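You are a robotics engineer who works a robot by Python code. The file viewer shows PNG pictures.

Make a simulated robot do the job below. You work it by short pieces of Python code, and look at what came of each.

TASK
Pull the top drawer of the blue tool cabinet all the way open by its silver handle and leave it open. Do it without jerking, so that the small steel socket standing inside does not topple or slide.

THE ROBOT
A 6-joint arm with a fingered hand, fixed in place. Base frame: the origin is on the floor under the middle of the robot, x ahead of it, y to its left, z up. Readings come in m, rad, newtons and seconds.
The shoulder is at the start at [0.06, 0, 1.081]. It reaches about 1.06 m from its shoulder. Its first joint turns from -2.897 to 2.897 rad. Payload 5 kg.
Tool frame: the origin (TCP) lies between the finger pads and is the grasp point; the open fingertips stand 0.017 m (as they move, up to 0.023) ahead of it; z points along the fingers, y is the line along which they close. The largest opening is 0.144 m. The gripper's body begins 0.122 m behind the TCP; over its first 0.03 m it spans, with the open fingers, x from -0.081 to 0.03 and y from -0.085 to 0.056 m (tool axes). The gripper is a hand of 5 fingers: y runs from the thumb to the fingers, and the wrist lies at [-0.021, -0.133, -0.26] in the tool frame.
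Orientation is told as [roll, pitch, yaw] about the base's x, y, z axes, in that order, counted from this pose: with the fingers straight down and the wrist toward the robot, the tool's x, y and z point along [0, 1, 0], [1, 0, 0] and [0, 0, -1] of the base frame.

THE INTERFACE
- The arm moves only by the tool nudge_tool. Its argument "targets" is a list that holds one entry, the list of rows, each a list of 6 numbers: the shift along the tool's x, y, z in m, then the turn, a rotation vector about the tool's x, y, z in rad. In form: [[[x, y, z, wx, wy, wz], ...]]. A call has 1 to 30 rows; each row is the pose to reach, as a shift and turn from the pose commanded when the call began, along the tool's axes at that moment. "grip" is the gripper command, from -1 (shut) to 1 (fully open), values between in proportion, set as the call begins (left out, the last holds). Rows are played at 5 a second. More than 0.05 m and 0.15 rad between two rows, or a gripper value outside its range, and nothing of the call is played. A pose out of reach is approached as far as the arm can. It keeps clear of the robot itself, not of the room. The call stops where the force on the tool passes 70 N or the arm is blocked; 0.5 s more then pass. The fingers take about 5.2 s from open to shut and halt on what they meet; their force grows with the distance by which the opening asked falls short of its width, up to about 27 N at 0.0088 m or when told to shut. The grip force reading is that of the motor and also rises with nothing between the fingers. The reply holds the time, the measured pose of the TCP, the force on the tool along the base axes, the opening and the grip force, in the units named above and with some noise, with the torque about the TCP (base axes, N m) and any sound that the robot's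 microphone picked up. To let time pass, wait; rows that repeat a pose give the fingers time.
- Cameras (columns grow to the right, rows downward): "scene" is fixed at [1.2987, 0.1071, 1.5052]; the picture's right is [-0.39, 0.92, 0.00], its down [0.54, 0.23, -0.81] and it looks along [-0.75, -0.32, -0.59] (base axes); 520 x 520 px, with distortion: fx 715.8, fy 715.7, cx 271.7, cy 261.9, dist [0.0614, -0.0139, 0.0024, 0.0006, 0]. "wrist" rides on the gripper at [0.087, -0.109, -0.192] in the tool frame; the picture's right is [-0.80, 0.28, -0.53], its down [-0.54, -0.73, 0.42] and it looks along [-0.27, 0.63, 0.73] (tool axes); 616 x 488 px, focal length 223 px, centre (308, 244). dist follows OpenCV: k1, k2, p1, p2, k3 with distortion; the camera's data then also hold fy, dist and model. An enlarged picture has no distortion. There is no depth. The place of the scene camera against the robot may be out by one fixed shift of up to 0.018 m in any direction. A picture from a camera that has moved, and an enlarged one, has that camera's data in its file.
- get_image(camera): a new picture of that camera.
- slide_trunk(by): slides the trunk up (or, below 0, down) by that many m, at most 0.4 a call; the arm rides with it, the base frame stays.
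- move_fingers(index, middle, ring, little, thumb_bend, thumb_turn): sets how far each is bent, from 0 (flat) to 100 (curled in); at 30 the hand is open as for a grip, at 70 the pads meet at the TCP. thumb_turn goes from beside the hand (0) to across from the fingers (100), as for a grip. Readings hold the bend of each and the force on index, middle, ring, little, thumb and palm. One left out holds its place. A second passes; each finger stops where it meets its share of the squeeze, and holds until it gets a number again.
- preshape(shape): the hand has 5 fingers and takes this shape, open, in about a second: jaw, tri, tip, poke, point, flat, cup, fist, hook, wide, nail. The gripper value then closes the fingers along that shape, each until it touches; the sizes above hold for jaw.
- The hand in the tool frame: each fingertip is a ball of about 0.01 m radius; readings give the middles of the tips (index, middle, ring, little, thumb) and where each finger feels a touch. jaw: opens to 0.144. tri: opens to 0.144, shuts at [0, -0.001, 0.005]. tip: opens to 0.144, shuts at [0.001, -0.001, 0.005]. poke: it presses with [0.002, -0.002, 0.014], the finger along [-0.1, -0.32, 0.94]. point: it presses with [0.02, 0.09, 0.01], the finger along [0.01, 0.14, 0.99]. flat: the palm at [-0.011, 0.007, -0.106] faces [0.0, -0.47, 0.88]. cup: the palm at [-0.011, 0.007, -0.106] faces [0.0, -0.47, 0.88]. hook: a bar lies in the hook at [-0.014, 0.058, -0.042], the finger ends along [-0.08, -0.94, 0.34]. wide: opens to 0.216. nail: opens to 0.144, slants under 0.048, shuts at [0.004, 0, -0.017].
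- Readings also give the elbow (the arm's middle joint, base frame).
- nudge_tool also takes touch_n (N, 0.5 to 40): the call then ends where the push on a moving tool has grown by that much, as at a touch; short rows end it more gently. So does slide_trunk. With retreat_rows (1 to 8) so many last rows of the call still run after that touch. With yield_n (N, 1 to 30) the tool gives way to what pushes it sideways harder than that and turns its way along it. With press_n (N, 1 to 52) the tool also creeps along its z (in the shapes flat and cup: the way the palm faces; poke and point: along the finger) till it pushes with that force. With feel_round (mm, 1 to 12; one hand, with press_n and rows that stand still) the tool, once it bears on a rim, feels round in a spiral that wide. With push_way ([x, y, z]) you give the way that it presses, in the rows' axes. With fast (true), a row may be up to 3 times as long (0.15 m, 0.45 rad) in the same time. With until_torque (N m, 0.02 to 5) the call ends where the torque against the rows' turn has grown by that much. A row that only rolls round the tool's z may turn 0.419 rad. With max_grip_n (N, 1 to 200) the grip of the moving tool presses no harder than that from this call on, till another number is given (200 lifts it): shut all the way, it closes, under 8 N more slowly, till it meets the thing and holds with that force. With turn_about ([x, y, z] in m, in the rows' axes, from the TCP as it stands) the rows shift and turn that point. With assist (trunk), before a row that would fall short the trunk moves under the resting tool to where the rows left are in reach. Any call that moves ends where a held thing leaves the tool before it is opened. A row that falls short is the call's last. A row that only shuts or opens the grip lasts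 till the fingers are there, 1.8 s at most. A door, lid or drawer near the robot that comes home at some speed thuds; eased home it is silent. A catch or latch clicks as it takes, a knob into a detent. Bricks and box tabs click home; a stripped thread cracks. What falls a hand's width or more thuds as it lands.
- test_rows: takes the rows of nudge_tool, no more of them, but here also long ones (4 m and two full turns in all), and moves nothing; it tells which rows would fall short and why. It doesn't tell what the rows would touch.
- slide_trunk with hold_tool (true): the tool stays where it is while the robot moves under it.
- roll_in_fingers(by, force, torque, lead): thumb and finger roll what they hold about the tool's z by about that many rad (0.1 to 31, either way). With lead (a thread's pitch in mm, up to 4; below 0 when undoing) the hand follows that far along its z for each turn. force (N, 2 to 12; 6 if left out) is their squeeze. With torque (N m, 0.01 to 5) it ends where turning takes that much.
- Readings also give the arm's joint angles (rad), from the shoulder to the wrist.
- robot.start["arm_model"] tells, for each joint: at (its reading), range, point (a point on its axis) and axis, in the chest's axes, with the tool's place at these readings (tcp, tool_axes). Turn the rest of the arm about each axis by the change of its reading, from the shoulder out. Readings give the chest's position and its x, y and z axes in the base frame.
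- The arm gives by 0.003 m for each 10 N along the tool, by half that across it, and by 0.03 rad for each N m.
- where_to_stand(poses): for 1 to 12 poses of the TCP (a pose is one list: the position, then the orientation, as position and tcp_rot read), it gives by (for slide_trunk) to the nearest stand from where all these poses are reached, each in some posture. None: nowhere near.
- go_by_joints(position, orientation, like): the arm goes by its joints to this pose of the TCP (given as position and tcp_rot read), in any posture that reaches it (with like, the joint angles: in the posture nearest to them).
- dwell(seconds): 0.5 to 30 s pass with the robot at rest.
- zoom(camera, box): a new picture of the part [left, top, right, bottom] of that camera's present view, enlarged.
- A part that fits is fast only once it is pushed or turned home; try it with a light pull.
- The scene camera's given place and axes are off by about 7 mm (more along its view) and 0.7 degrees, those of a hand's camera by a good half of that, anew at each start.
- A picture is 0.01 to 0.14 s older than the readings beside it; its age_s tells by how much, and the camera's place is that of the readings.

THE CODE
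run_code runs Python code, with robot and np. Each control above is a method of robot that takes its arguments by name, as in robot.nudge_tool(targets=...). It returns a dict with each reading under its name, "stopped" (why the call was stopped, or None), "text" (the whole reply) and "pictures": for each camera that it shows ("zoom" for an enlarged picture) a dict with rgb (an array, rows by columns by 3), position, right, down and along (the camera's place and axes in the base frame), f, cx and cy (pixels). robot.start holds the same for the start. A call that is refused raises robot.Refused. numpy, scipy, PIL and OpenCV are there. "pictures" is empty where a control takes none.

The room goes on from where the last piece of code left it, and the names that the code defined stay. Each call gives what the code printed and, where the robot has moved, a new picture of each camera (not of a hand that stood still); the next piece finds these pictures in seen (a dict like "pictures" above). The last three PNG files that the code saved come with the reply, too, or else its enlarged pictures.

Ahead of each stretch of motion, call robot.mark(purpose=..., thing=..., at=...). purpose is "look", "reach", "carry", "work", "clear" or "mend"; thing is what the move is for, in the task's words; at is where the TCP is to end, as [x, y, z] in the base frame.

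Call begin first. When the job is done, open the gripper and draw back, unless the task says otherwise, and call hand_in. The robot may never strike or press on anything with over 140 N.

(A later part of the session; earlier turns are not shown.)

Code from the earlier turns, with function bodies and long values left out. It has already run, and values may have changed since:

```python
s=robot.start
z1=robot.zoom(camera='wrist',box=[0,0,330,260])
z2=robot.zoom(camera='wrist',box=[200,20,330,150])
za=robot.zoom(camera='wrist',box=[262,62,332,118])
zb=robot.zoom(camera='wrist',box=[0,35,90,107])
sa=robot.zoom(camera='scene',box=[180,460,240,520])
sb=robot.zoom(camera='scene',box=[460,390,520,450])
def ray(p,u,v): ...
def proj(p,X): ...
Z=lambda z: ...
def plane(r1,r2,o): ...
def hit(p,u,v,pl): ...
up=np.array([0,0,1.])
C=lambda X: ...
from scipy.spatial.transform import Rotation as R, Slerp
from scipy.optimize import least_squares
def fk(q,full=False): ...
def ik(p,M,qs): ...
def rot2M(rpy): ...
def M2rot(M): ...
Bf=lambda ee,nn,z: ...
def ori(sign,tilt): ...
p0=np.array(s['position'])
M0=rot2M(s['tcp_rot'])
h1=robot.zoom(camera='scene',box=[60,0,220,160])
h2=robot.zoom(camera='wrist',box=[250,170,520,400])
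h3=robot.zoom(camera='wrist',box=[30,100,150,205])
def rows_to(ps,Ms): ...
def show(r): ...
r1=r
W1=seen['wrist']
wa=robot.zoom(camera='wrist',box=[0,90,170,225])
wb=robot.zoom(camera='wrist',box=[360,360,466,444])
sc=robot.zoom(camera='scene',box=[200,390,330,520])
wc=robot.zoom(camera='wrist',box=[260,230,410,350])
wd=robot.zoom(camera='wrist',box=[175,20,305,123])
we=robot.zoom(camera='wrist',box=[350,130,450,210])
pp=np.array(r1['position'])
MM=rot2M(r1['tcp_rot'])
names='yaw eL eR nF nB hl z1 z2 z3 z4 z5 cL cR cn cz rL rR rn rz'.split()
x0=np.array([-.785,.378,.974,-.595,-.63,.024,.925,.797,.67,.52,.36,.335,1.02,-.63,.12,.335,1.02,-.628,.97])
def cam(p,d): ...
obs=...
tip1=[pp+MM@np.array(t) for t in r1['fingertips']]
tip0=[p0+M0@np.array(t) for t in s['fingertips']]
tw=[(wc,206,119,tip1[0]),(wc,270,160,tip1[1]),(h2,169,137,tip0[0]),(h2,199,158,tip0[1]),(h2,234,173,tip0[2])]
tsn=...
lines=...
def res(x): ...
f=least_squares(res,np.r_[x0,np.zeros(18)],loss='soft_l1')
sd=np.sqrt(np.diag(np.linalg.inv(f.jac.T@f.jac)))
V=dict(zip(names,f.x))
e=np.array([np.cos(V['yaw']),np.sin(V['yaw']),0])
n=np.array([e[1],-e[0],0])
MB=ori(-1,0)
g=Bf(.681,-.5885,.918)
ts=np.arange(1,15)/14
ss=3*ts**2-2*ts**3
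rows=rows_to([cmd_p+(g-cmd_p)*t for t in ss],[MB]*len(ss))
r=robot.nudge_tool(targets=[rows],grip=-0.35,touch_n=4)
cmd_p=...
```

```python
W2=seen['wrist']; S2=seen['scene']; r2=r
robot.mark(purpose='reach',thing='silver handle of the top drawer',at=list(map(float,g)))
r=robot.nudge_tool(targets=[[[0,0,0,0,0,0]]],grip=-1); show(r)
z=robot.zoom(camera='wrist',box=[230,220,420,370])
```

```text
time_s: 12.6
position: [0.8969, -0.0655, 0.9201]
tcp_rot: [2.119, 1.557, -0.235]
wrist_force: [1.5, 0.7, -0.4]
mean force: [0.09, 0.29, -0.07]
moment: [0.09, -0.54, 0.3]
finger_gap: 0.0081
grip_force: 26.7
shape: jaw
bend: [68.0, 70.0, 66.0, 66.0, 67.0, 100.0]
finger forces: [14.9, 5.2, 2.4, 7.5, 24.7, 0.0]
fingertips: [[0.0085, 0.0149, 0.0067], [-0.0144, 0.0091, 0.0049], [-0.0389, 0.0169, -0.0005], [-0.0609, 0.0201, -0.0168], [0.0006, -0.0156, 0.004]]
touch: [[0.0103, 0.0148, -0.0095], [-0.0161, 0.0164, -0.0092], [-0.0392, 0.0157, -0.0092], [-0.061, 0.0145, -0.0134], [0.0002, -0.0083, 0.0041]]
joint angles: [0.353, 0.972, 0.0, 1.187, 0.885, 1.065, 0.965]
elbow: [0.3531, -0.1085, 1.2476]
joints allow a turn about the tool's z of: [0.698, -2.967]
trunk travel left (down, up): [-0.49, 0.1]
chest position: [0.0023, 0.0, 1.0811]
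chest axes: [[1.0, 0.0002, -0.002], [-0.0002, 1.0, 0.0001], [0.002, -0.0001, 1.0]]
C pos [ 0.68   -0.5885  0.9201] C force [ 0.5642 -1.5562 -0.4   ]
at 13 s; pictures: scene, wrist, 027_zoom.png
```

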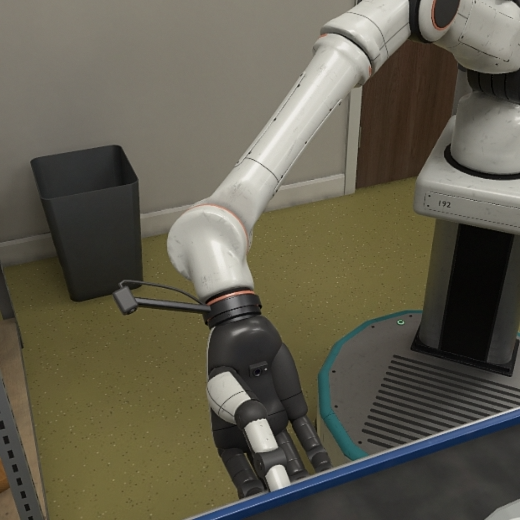

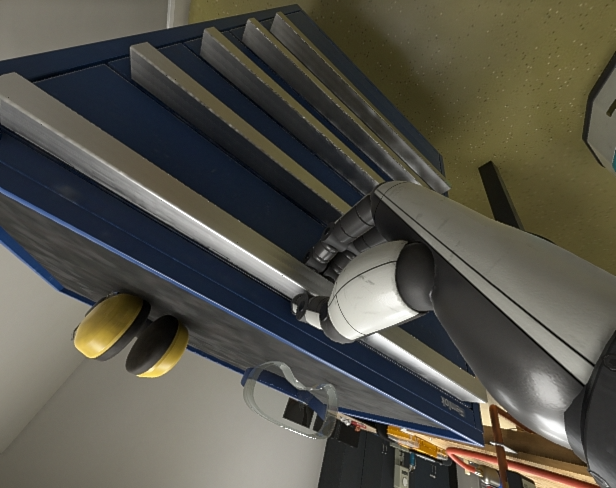

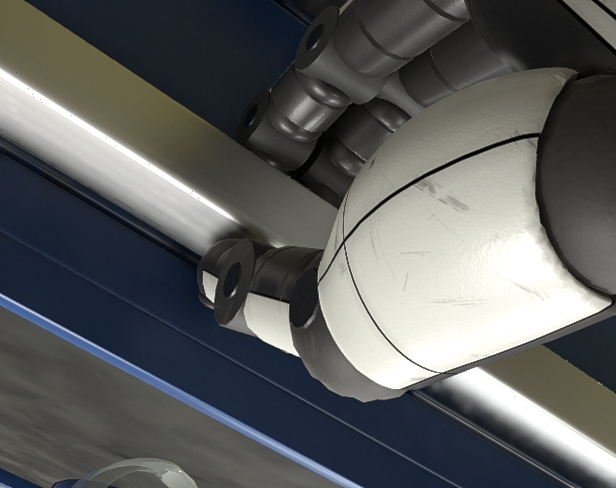

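```python
r3=r; W3=seen['wrist']
def prof(N,a,b):
    v=np.ones(N)
    for i in range(a): v[i]=np.sin((i+1)/(a+1)*np.pi/2)**2
    for i in range(b): v[-1-i]=np.sin((i+1)/(b+1)*np.pi/2)**2
    return np.cumsum(v)/v.sum()
tgt=cmd_p+n*0.03
rows=rows_to([cmd_p+(tgt-cmd_p)*t for t in prof(30,4,3)],[MB]*30)
robot.mark(purpose='work',thing='top drawer, by its silver handle',at=list(map(float,tgt)))
r=robot.nudge_tool(targets=[rows],touch_n=35); show(r)
if not r['stopped']: cmd_p=tgt.copy()
```

```text
time_s: 18.8
position: [0.8764, -0.0856, 0.9203]
tcp_rot: [2.369, 1.548, 0.014]
wrist_force: [4.4, 1.8, 0.6]
moment: [0.08, -0.6, 0.13]
finger_gap: 0.0064
grip_force: 27.2
shape: jaw
bend: [68.0, 70.0, 67.0, 67.0, 67.0, 100.0]
finger forces: [15.3, 4.3, 4.0, 6.8, 24.6, 0.1]
fingertips: [[0.0085, 0.0149, 0.0067], [-0.0155, 0.0073, 0.0054], [-0.0394, 0.0158, -0.0001], [-0.0608, 0.0185, -0.0173], [0.0006, -0.0156, 0.004]]
touch: [[0.0107, 0.0162, -0.0086], [-0.0169, 0.0163, -0.0085], [-0.0396, 0.0151, -0.0097], [-0.061, 0.0147, -0.0134], [-0.0004, -0.008, 0.0042]]
joint angles: [0.394, 0.937, 0.0, 1.258, 0.904, 1.086, 0.89]
elbow: [0.3435, -0.12, 1.2612]
joints allow a turn about the tool's z of: [0.698, -3.142]
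trunk travel left (down, up): [-0.49, 0.1]
chest position: [0.0018, -0.0003, 1.0809]
chest axes: [[1.0, 0.0001, -0.0021], [-0.0001, 1.0, 0.0002], [0.0021, -0.0002, 1.0]]
C pos [ 0.6797 -0.5598  0.9203] C force [ 1.8344 -4.3858  0.6   ]
at 19 s; pictures: scene, wrist
```

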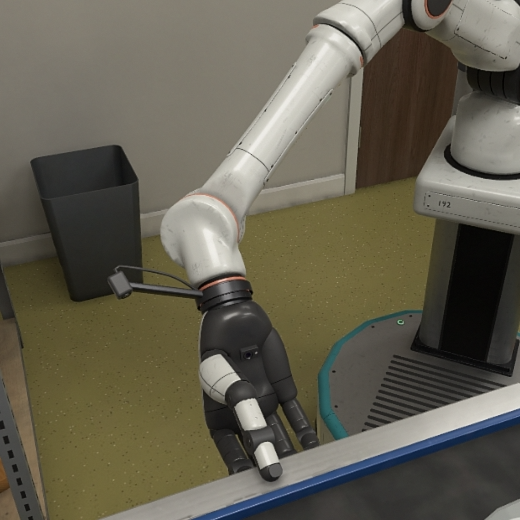

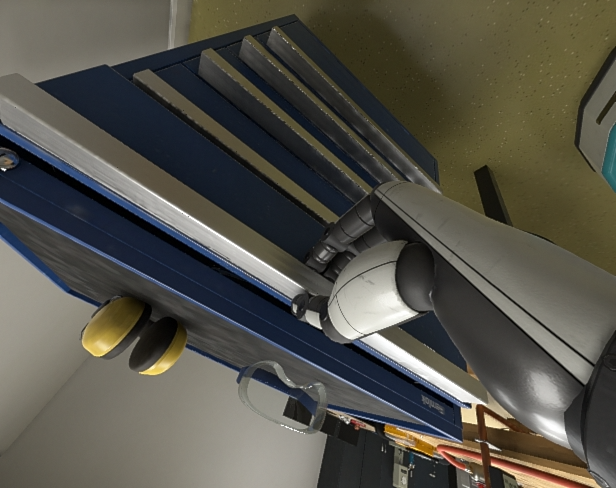

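```python
r4=r
dw=f.x[19:25]; ds=f.x[25:31]
print(C(hit(cam(W1,dw),67,303,(up,V['rz']))),C(hit(cam(W1,dw),67,303,(e,V['rR']))))
print(C(hit(cam(W2,dw),61,295,(up,V['rz']))),C(hit(cam(W2,dw),61,295,(e,V['rR']))))
t=robot.test_rows(targets=[rows_to([cmd_p+n*d for d in np.linspace(.02,.5,25)],[MB]*25)]); print(t['text'])
```

```text
[ 0.9822 -1.0135  0.9698] [ 1.0039 -1.0846  0.9642]
[ 0.9827 -1.0142  0.9698] [ 1.0039 -1.0761  0.9639]
every row is in reach
fingertips at the last pose, as now bent (base frame): [[0.533, -0.443, 0.904], [0.514, -0.426, 0.911], [0.495, -0.413, 0.903], [0.467, -0.409, 0.9], [0.525, -0.438, 0.935]]
at 19 s; pictures: scene, wrist
```

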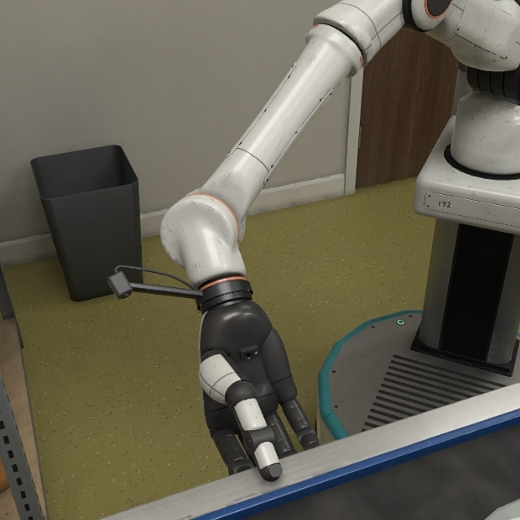

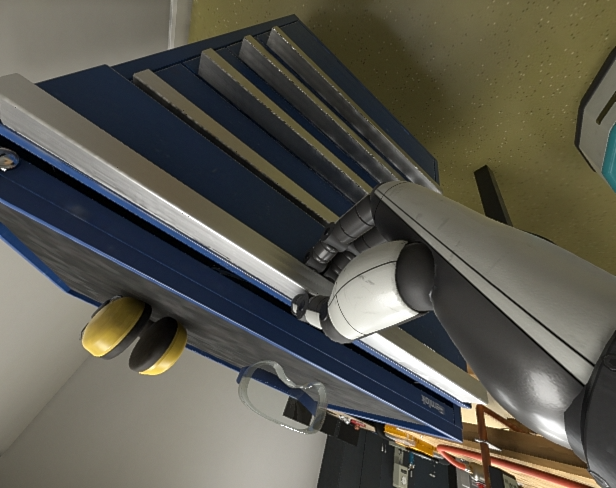

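```python
tgt=cmd_p+n*0.22
rows=rows_to([cmd_p+(tgt-cmd_p)*t for t in prof(30,6,6)],[MB]*30)
robot.mark(purpose='work',thing='top drawer, by its silver handle',at=list(map(float,tgt)))
r=robot.nudge_tool(targets=[rows],touch_n=8); show(r)
if not r['stopped']: cmd_p=tgt.copy()
```

```text
time_s: 28.7
position: [0.7227, -0.2412, 0.9203]
tcp_rot: [2.456, 1.55, 0.106]
wrist_force: [2.4, 5.3, -0.5]
moment: [0.1, -0.57, 0.21]
finger_gap: 0.0068
grip_force: 27.5
shape: jaw
bend: [68.0, 70.0, 67.0, 67.0, 67.0, 100.0]
finger forces: [15.7, 2.7, 4.4, 8.7, 26.1, 0.0]
fingertips: [[0.0085, 0.0149, 0.0067], [-0.0149, 0.009, 0.005], [-0.0385, 0.017, -0.0004], [-0.0608, 0.0185, -0.0173], [0.0006, -0.0156, 0.004]]
touch: [[0.0097, 0.0158, -0.0086], [-0.0163, 0.0162, -0.009], [-0.0382, 0.0162, -0.0086], [-0.0611, 0.0147, -0.0127], [-0.0006, -0.0082, 0.0039]]
joint angles: [0.728, 0.817, 0.0, 1.485, 0.735, 1.328, 0.576]
elbow: [0.2728, -0.1896, 1.2953]
joints allow a turn about the tool's z of: [1.222, -2.618]
trunk travel left (down, up): [-0.49, 0.1]
chest position: [0.0011, -0.0008, 1.0815]
chest axes: [[1.0, 0.0, -0.0013], [0.0, 1.0, 0.0005], [0.0013, -0.0005, 1.0]]
C pos [ 0.6813 -0.3411  0.9203] C force [-2.0557 -5.4428 -0.5   ]
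at 29 s; pictures: scene, wrist
```

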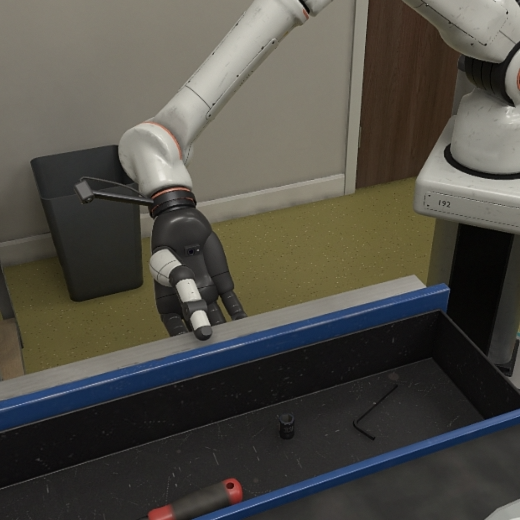

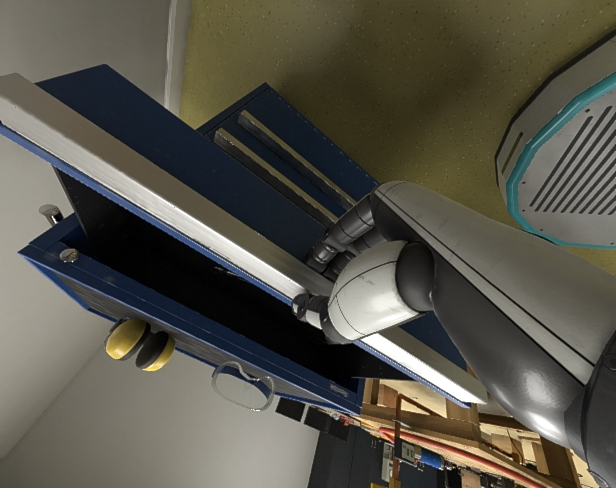

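```python
r5=r; k1=robot.zoom(camera='scene',box=[250,330,450,470])
tgt=cmd_p+n*0.19-e*0.0008
rows=rows_to([cmd_p+(tgt-cmd_p)*t for t in prof(30,6,3)],[MB]*30)
robot.mark(purpose='work',thing='top drawer, by its silver handle',at=list(map(float,tgt)))
r=robot.nudge_tool(targets=[rows],touch_n=6); show(r)
if not r['stopped']: cmd_p=tgt.copy()
k2=robot.zoom(camera='scene',box=[200,270,400,410])
```

```text
time_s: 35.1
position: [0.6325, -0.3291, 0.9206]
tcp_rot: [2.386, 1.538, 0.04]
wrist_force: [2.2, 2.3, 0.0]
moment: [0.05, -0.56, 0.19]
finger_gap: 0.0066
grip_force: 26.6
shape: jaw
bend: [68.0, 70.0, 67.0, 68.0, 67.0, 100.0]
finger forces: [15.3, 3.2, 4.1, 7.6, 24.0, 0.0]
fingertips: [[0.0094, 0.0142, 0.0063], [-0.0159, 0.008, 0.0048], [-0.0392, 0.0161, -0.0001], [-0.0611, 0.0165, -0.019], [0.0006, -0.0156, 0.004]]
touch: [[0.0101, 0.0159, -0.0093], [-0.0157, 0.0161, -0.0088], [-0.0391, 0.0149, -0.009], [-0.061, 0.0135, -0.013], [-0.0002, -0.008, 0.004]]
joint angles: [0.934, 0.834, 0.0, 1.459, 0.565, 1.504, 0.426]
elbow: [0.2296, -0.2306, 1.2892]
joints allow a turn about the tool's z of: [1.047, -2.618]
trunk travel left (down, up): [-0.49, 0.1]
chest position: [0.0019, -0.0016, 1.0804]
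chest axes: [[1.0, -0.0003, -0.001], [0.0003, 1.0, 0.001], [0.001, -0.001, 1.0]]
stopped in row 21: the force on the tool changed by as much as was asked; the commanded pose now lies on the row's line, as far along as the tool got
C pos [ 0.6798 -0.2152  0.9206] C force [-0.0737 -3.1819  0.    ]
at 35 s; pictures: scene, wrist, 035_zoom.png, 037_zoom.png
```

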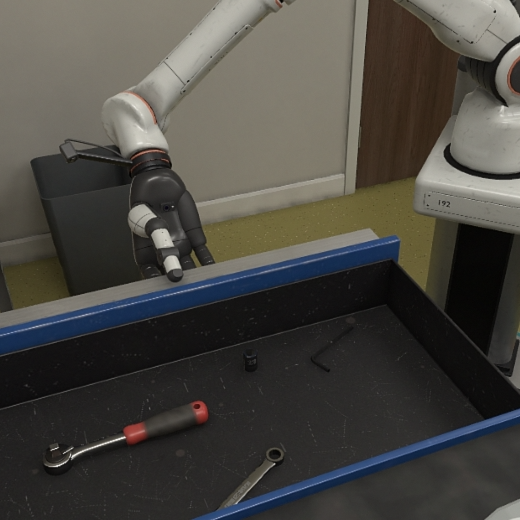

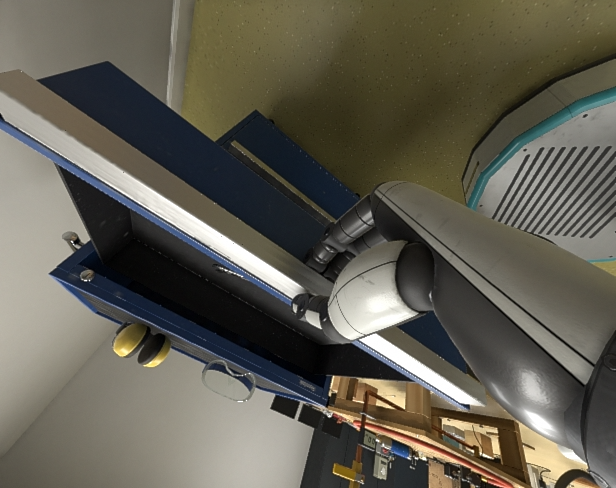

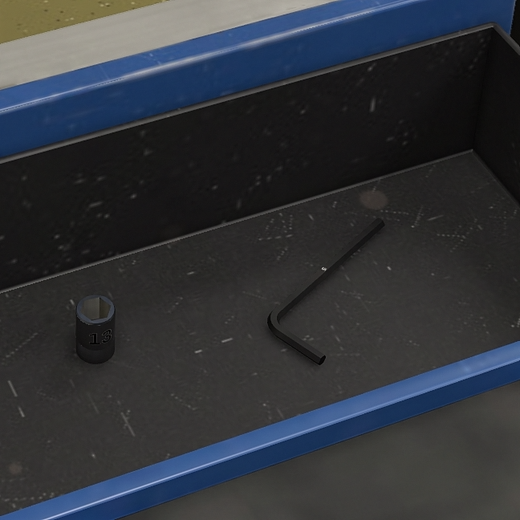

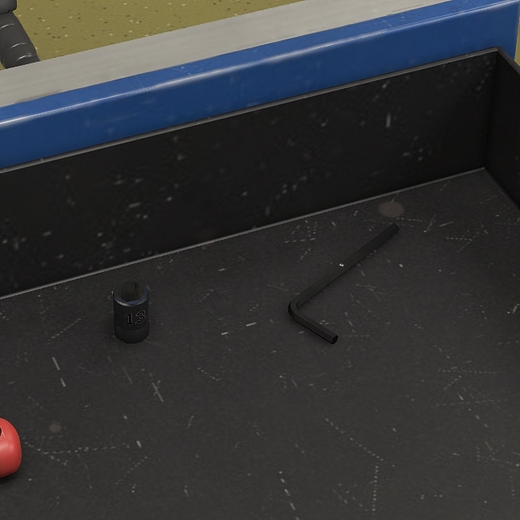

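```python
r6=r
tgt=np.array(r['position'])+n*0.008
robot.mark(purpose='work',thing='top drawer, by its silver handle',at=list(map(float,tgt)))
r=robot.nudge_tool(targets=[[[0,0,float(-0.008*t),0,0,0] for t in prof(9,2,2)]],touch_n=22); show(r)
```

```text
time_s: 37.1
position: [0.6321, -0.3296, 0.9206]
tcp_rot: [2.729, 1.552, 0.378]
wrist_force: [13.9, 11.9, -0.1]
moment: [0.13, -0.55, 0.17]
finger_gap: 0.0064
grip_force: 27.1
shape: jaw
bend: [67.0, 70.0, 67.0, 69.0, 67.0, 100.0]
finger forces: [17.8, 5.3, 6.0, 6.2, 21.9, 0.0]
fingertips: [[0.0089, 0.0145, 0.0057], [-0.0162, 0.0094, 0.0054], [-0.0393, 0.0175, -0.0004], [-0.061, 0.0165, -0.0191], [0.0006, -0.0156, 0.004]]
touch: [[0.0101, 0.0157, -0.0087], [-0.0162, 0.0161, -0.0081], [-0.0385, 0.0163, -0.0078], [-0.0606, 0.0152, -0.013], [0.0001, -0.0087, 0.0038]]
joint angles: [0.935, 0.833, 0.0, 1.457, 0.555, 1.51, 0.443]
elbow: [0.2316, -0.2307, 1.2901]
joints allow a turn about the tool's z of: [1.047, -2.618]
trunk travel left (down, up): [-0.49, 0.1]
chest position: [0.0025, 0.0001, 1.0801]
chest axes: [[1.0, 0.0003, -0.002], [-0.0003, 1.0, 0.0004], [0.002, -0.0004, 1.0]]
C pos [ 0.6798 -0.2145  0.9206] C force [  1.3971 -18.2447  -0.1   ]
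at 37 s; pictures: scene, wrist
```

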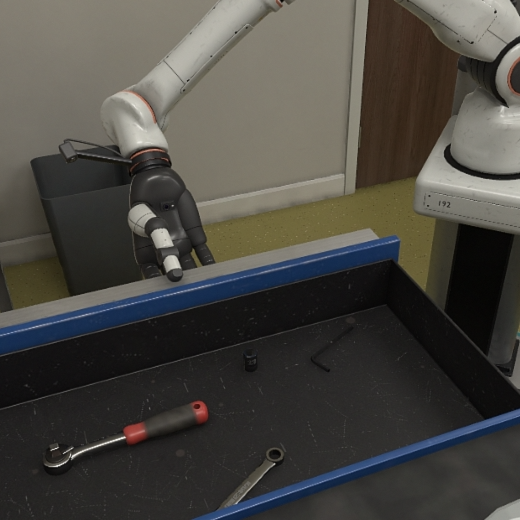

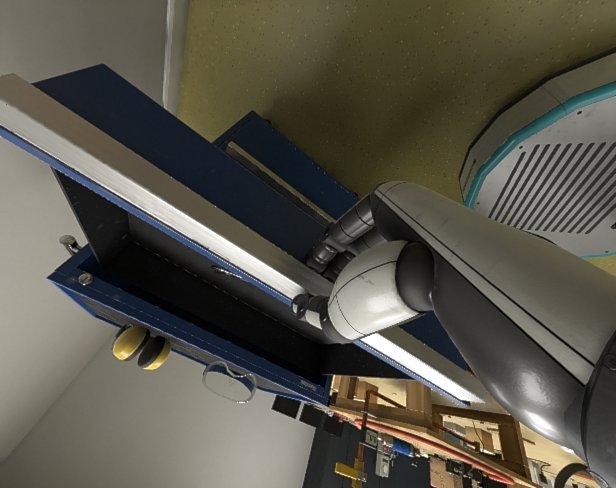

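```python
r7=r; k3=robot.zoom(camera='scene',box=[220,210,420,410])
robot.mark(purpose='clear',thing='silver handle of the top drawer',at=list(map(float,np.array(r['position'])+n*0.002)))
r=robot.nudge_tool(targets=[[[0,0,0.003,0,0,0],[0,0,0.006,0,0,0]]+[[0,0,0.006,0,0,0]]*6],grip=-0.2); show(r)
```

```text
time_s: 38.9
position: [0.6302, -0.3332, 0.9183]
tcp_rot: [-1.138, 1.569, 2.788]
wrist_force: [0.6, -0.7, 0.2]
mean force: [0.58, 0.55, -0.13]
moment: [0.0, -0.01, 0.01]
finger_gap: 0.0588
grip_force: 0.0
shape: jaw
bend: [54.0, 54.0, 54.0, 54.0, 53.0, 100.0]
finger forces: [0.0, 0.0, 0.0, 0.0, 0.0, 0.0]
fingertips: [[0.0087, 0.0391, 0.0058], [-0.0145, 0.0392, 0.0055], [-0.0399, 0.0395, 0.0011], [-0.0604, 0.0432, -0.017], [-0.0001, -0.0408, 0.0035]]
joint angles: [0.934, 0.826, 0.0, 1.457, 0.541, 1.497, 0.469]
elbow: [0.2309, -0.2274, 1.2925]
joints allow a turn about the tool's z of: [1.047, -2.618]
trunk travel left (down, up): [-0.49, 0.1]
chest position: [0.0009, -0.0011, 1.0818]
chest axes: [[1.0, 0.0, -0.0009], [0.0, 1.0, 0.0011], [0.0009, -0.0011, 1.0]]
C pos [ 0.681  -0.2107  0.9183] C force [0.9193 0.0698 0.2   ]
at 39 s; pictures: scene, wrist, 041_zoom.png
```

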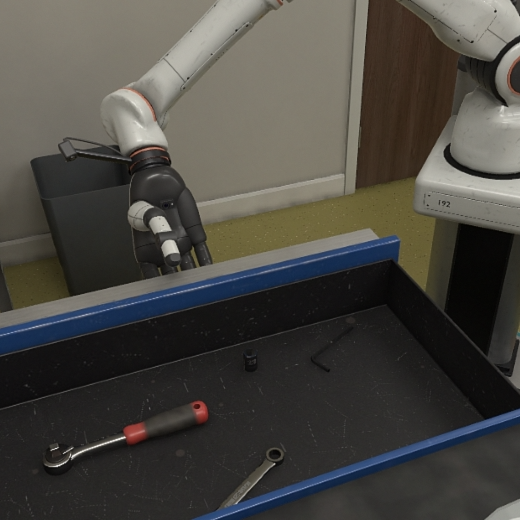

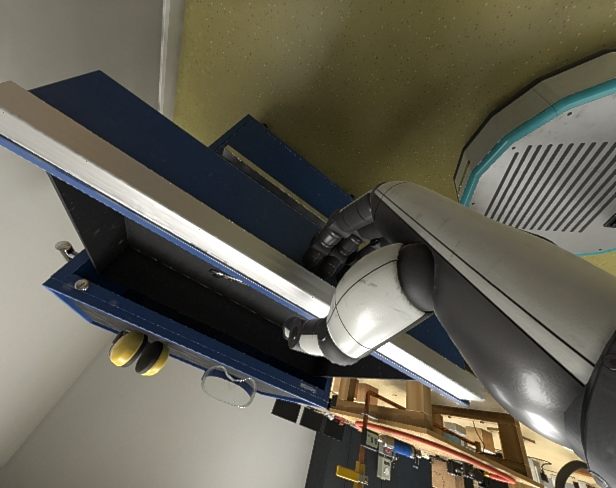

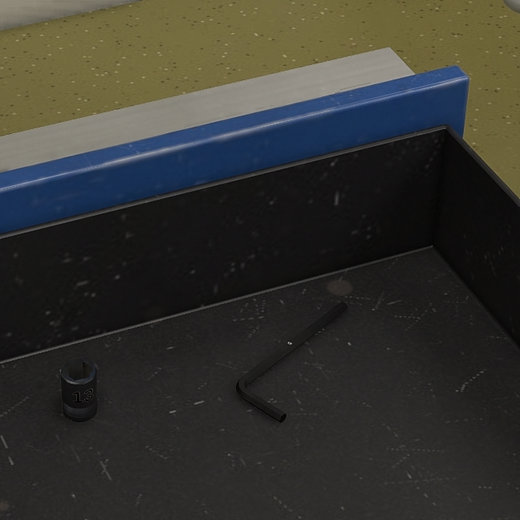

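```python
tgt=np.array(r['position'])+n*0.12
robot.mark(purpose='clear',thing='silver handle of the top drawer',at=list(map(float,tgt)))
ts=np.arange(1,14)/13; ss=3*ts**2-2*ts**3
r=robot.nudge_tool(targets=[[[0,0,float(-0.12*t),0,0,0] for t in ss]],grip=1); show(r)
k4=robot.zoom(camera='scene',box=[220,210,420,410])
import cv2
gr=lambda z:cv2.cvtColor(np.ascontiguousarray(Z(z)['rgb']),cv2.COLOR_RGB2GRAY).astype(np.float32)
A,B_=gr(k3),gr(k4)
print('drawer shift px',cv2.phaseCorrelate(A[240:500,150:500].copy(),B_[240:500,150:500].copy()))
c1,c2=cam(Z(k1),ds),cam(Z(k2),ds)
print('socket - key end',C(hit(c1,96,350,(up,.82))-hit(c1,322,361,(up,.82))),C(hit(c2,132,331,(up,.82))-hit(c2,335,341,(up,.82))))
```

```text
time_s: 42.1
position: [0.5436, -0.4163, 0.9185]
tcp_rot: [-1.201, 1.569, 2.729]
wrist_force: [0.0, 0.1, -0.5]
moment: [-0.01, -0.01, -0.01]
finger_gap: 0.1433
grip_force: 0.1
shape: jaw
bend: [30.0, 30.0, 30.0, 30.0, 30.0, 97.0]
finger forces: [0.0, 0.1, 0.0, 0.1, 0.0, 0.0]
fingertips: [[0.0093, 0.0807, 0.0046], [-0.015, 0.0826, 0.0059], [-0.0392, 0.0836, 0.0003], [-0.0614, 0.0801, -0.0264], [0.0, -0.0833, 0.0035]]
joint angles: [1.115, 0.894, 0.0, 1.333, 0.358, 1.689, 0.351]
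elbow: [0.1894, -0.2716, 1.2708]
joints allow a turn about the tool's z of: [0.698, -2.618]
trunk travel left (down, up): [-0.49, 0.1]
chest position: [0.0006, -0.0014, 1.0818]
chest axes: [[1.0, 0.0, -0.0006], [0.0, 1.0, 0.0014], [0.0006, -0.0014, 1.0]]
C pos [ 0.6787 -0.0907  0.9185] C force [-0.0708 -0.0706 -0.5   ]
drawer shift px ((0.002320417339916503, -0.005334825023624035), 0.9354921844859182)
socket - key end [0.0958 0.0462 0.    ] [0.0957 0.0471 0.    ]
at 42 s; pictures: scene, wrist, 045_zoom.png
```

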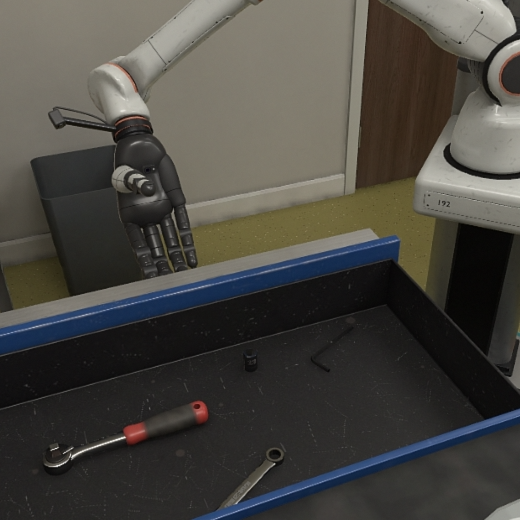

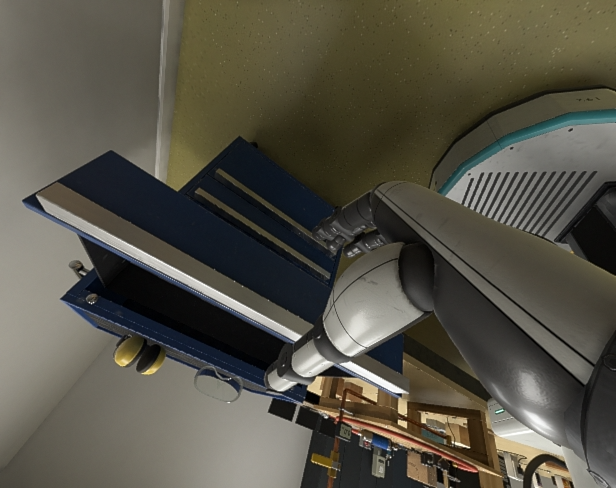

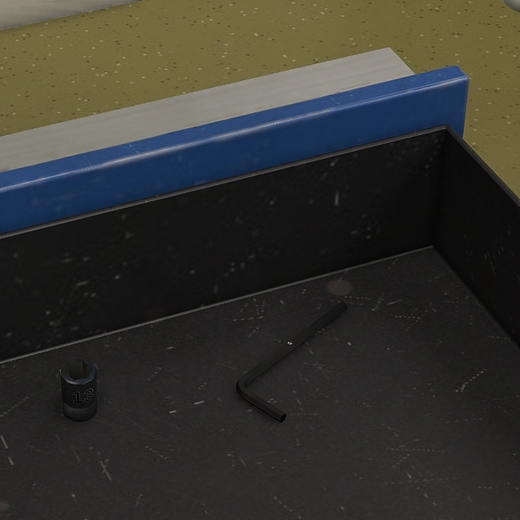

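Request:
hand_in()

```text
Handed in.
```

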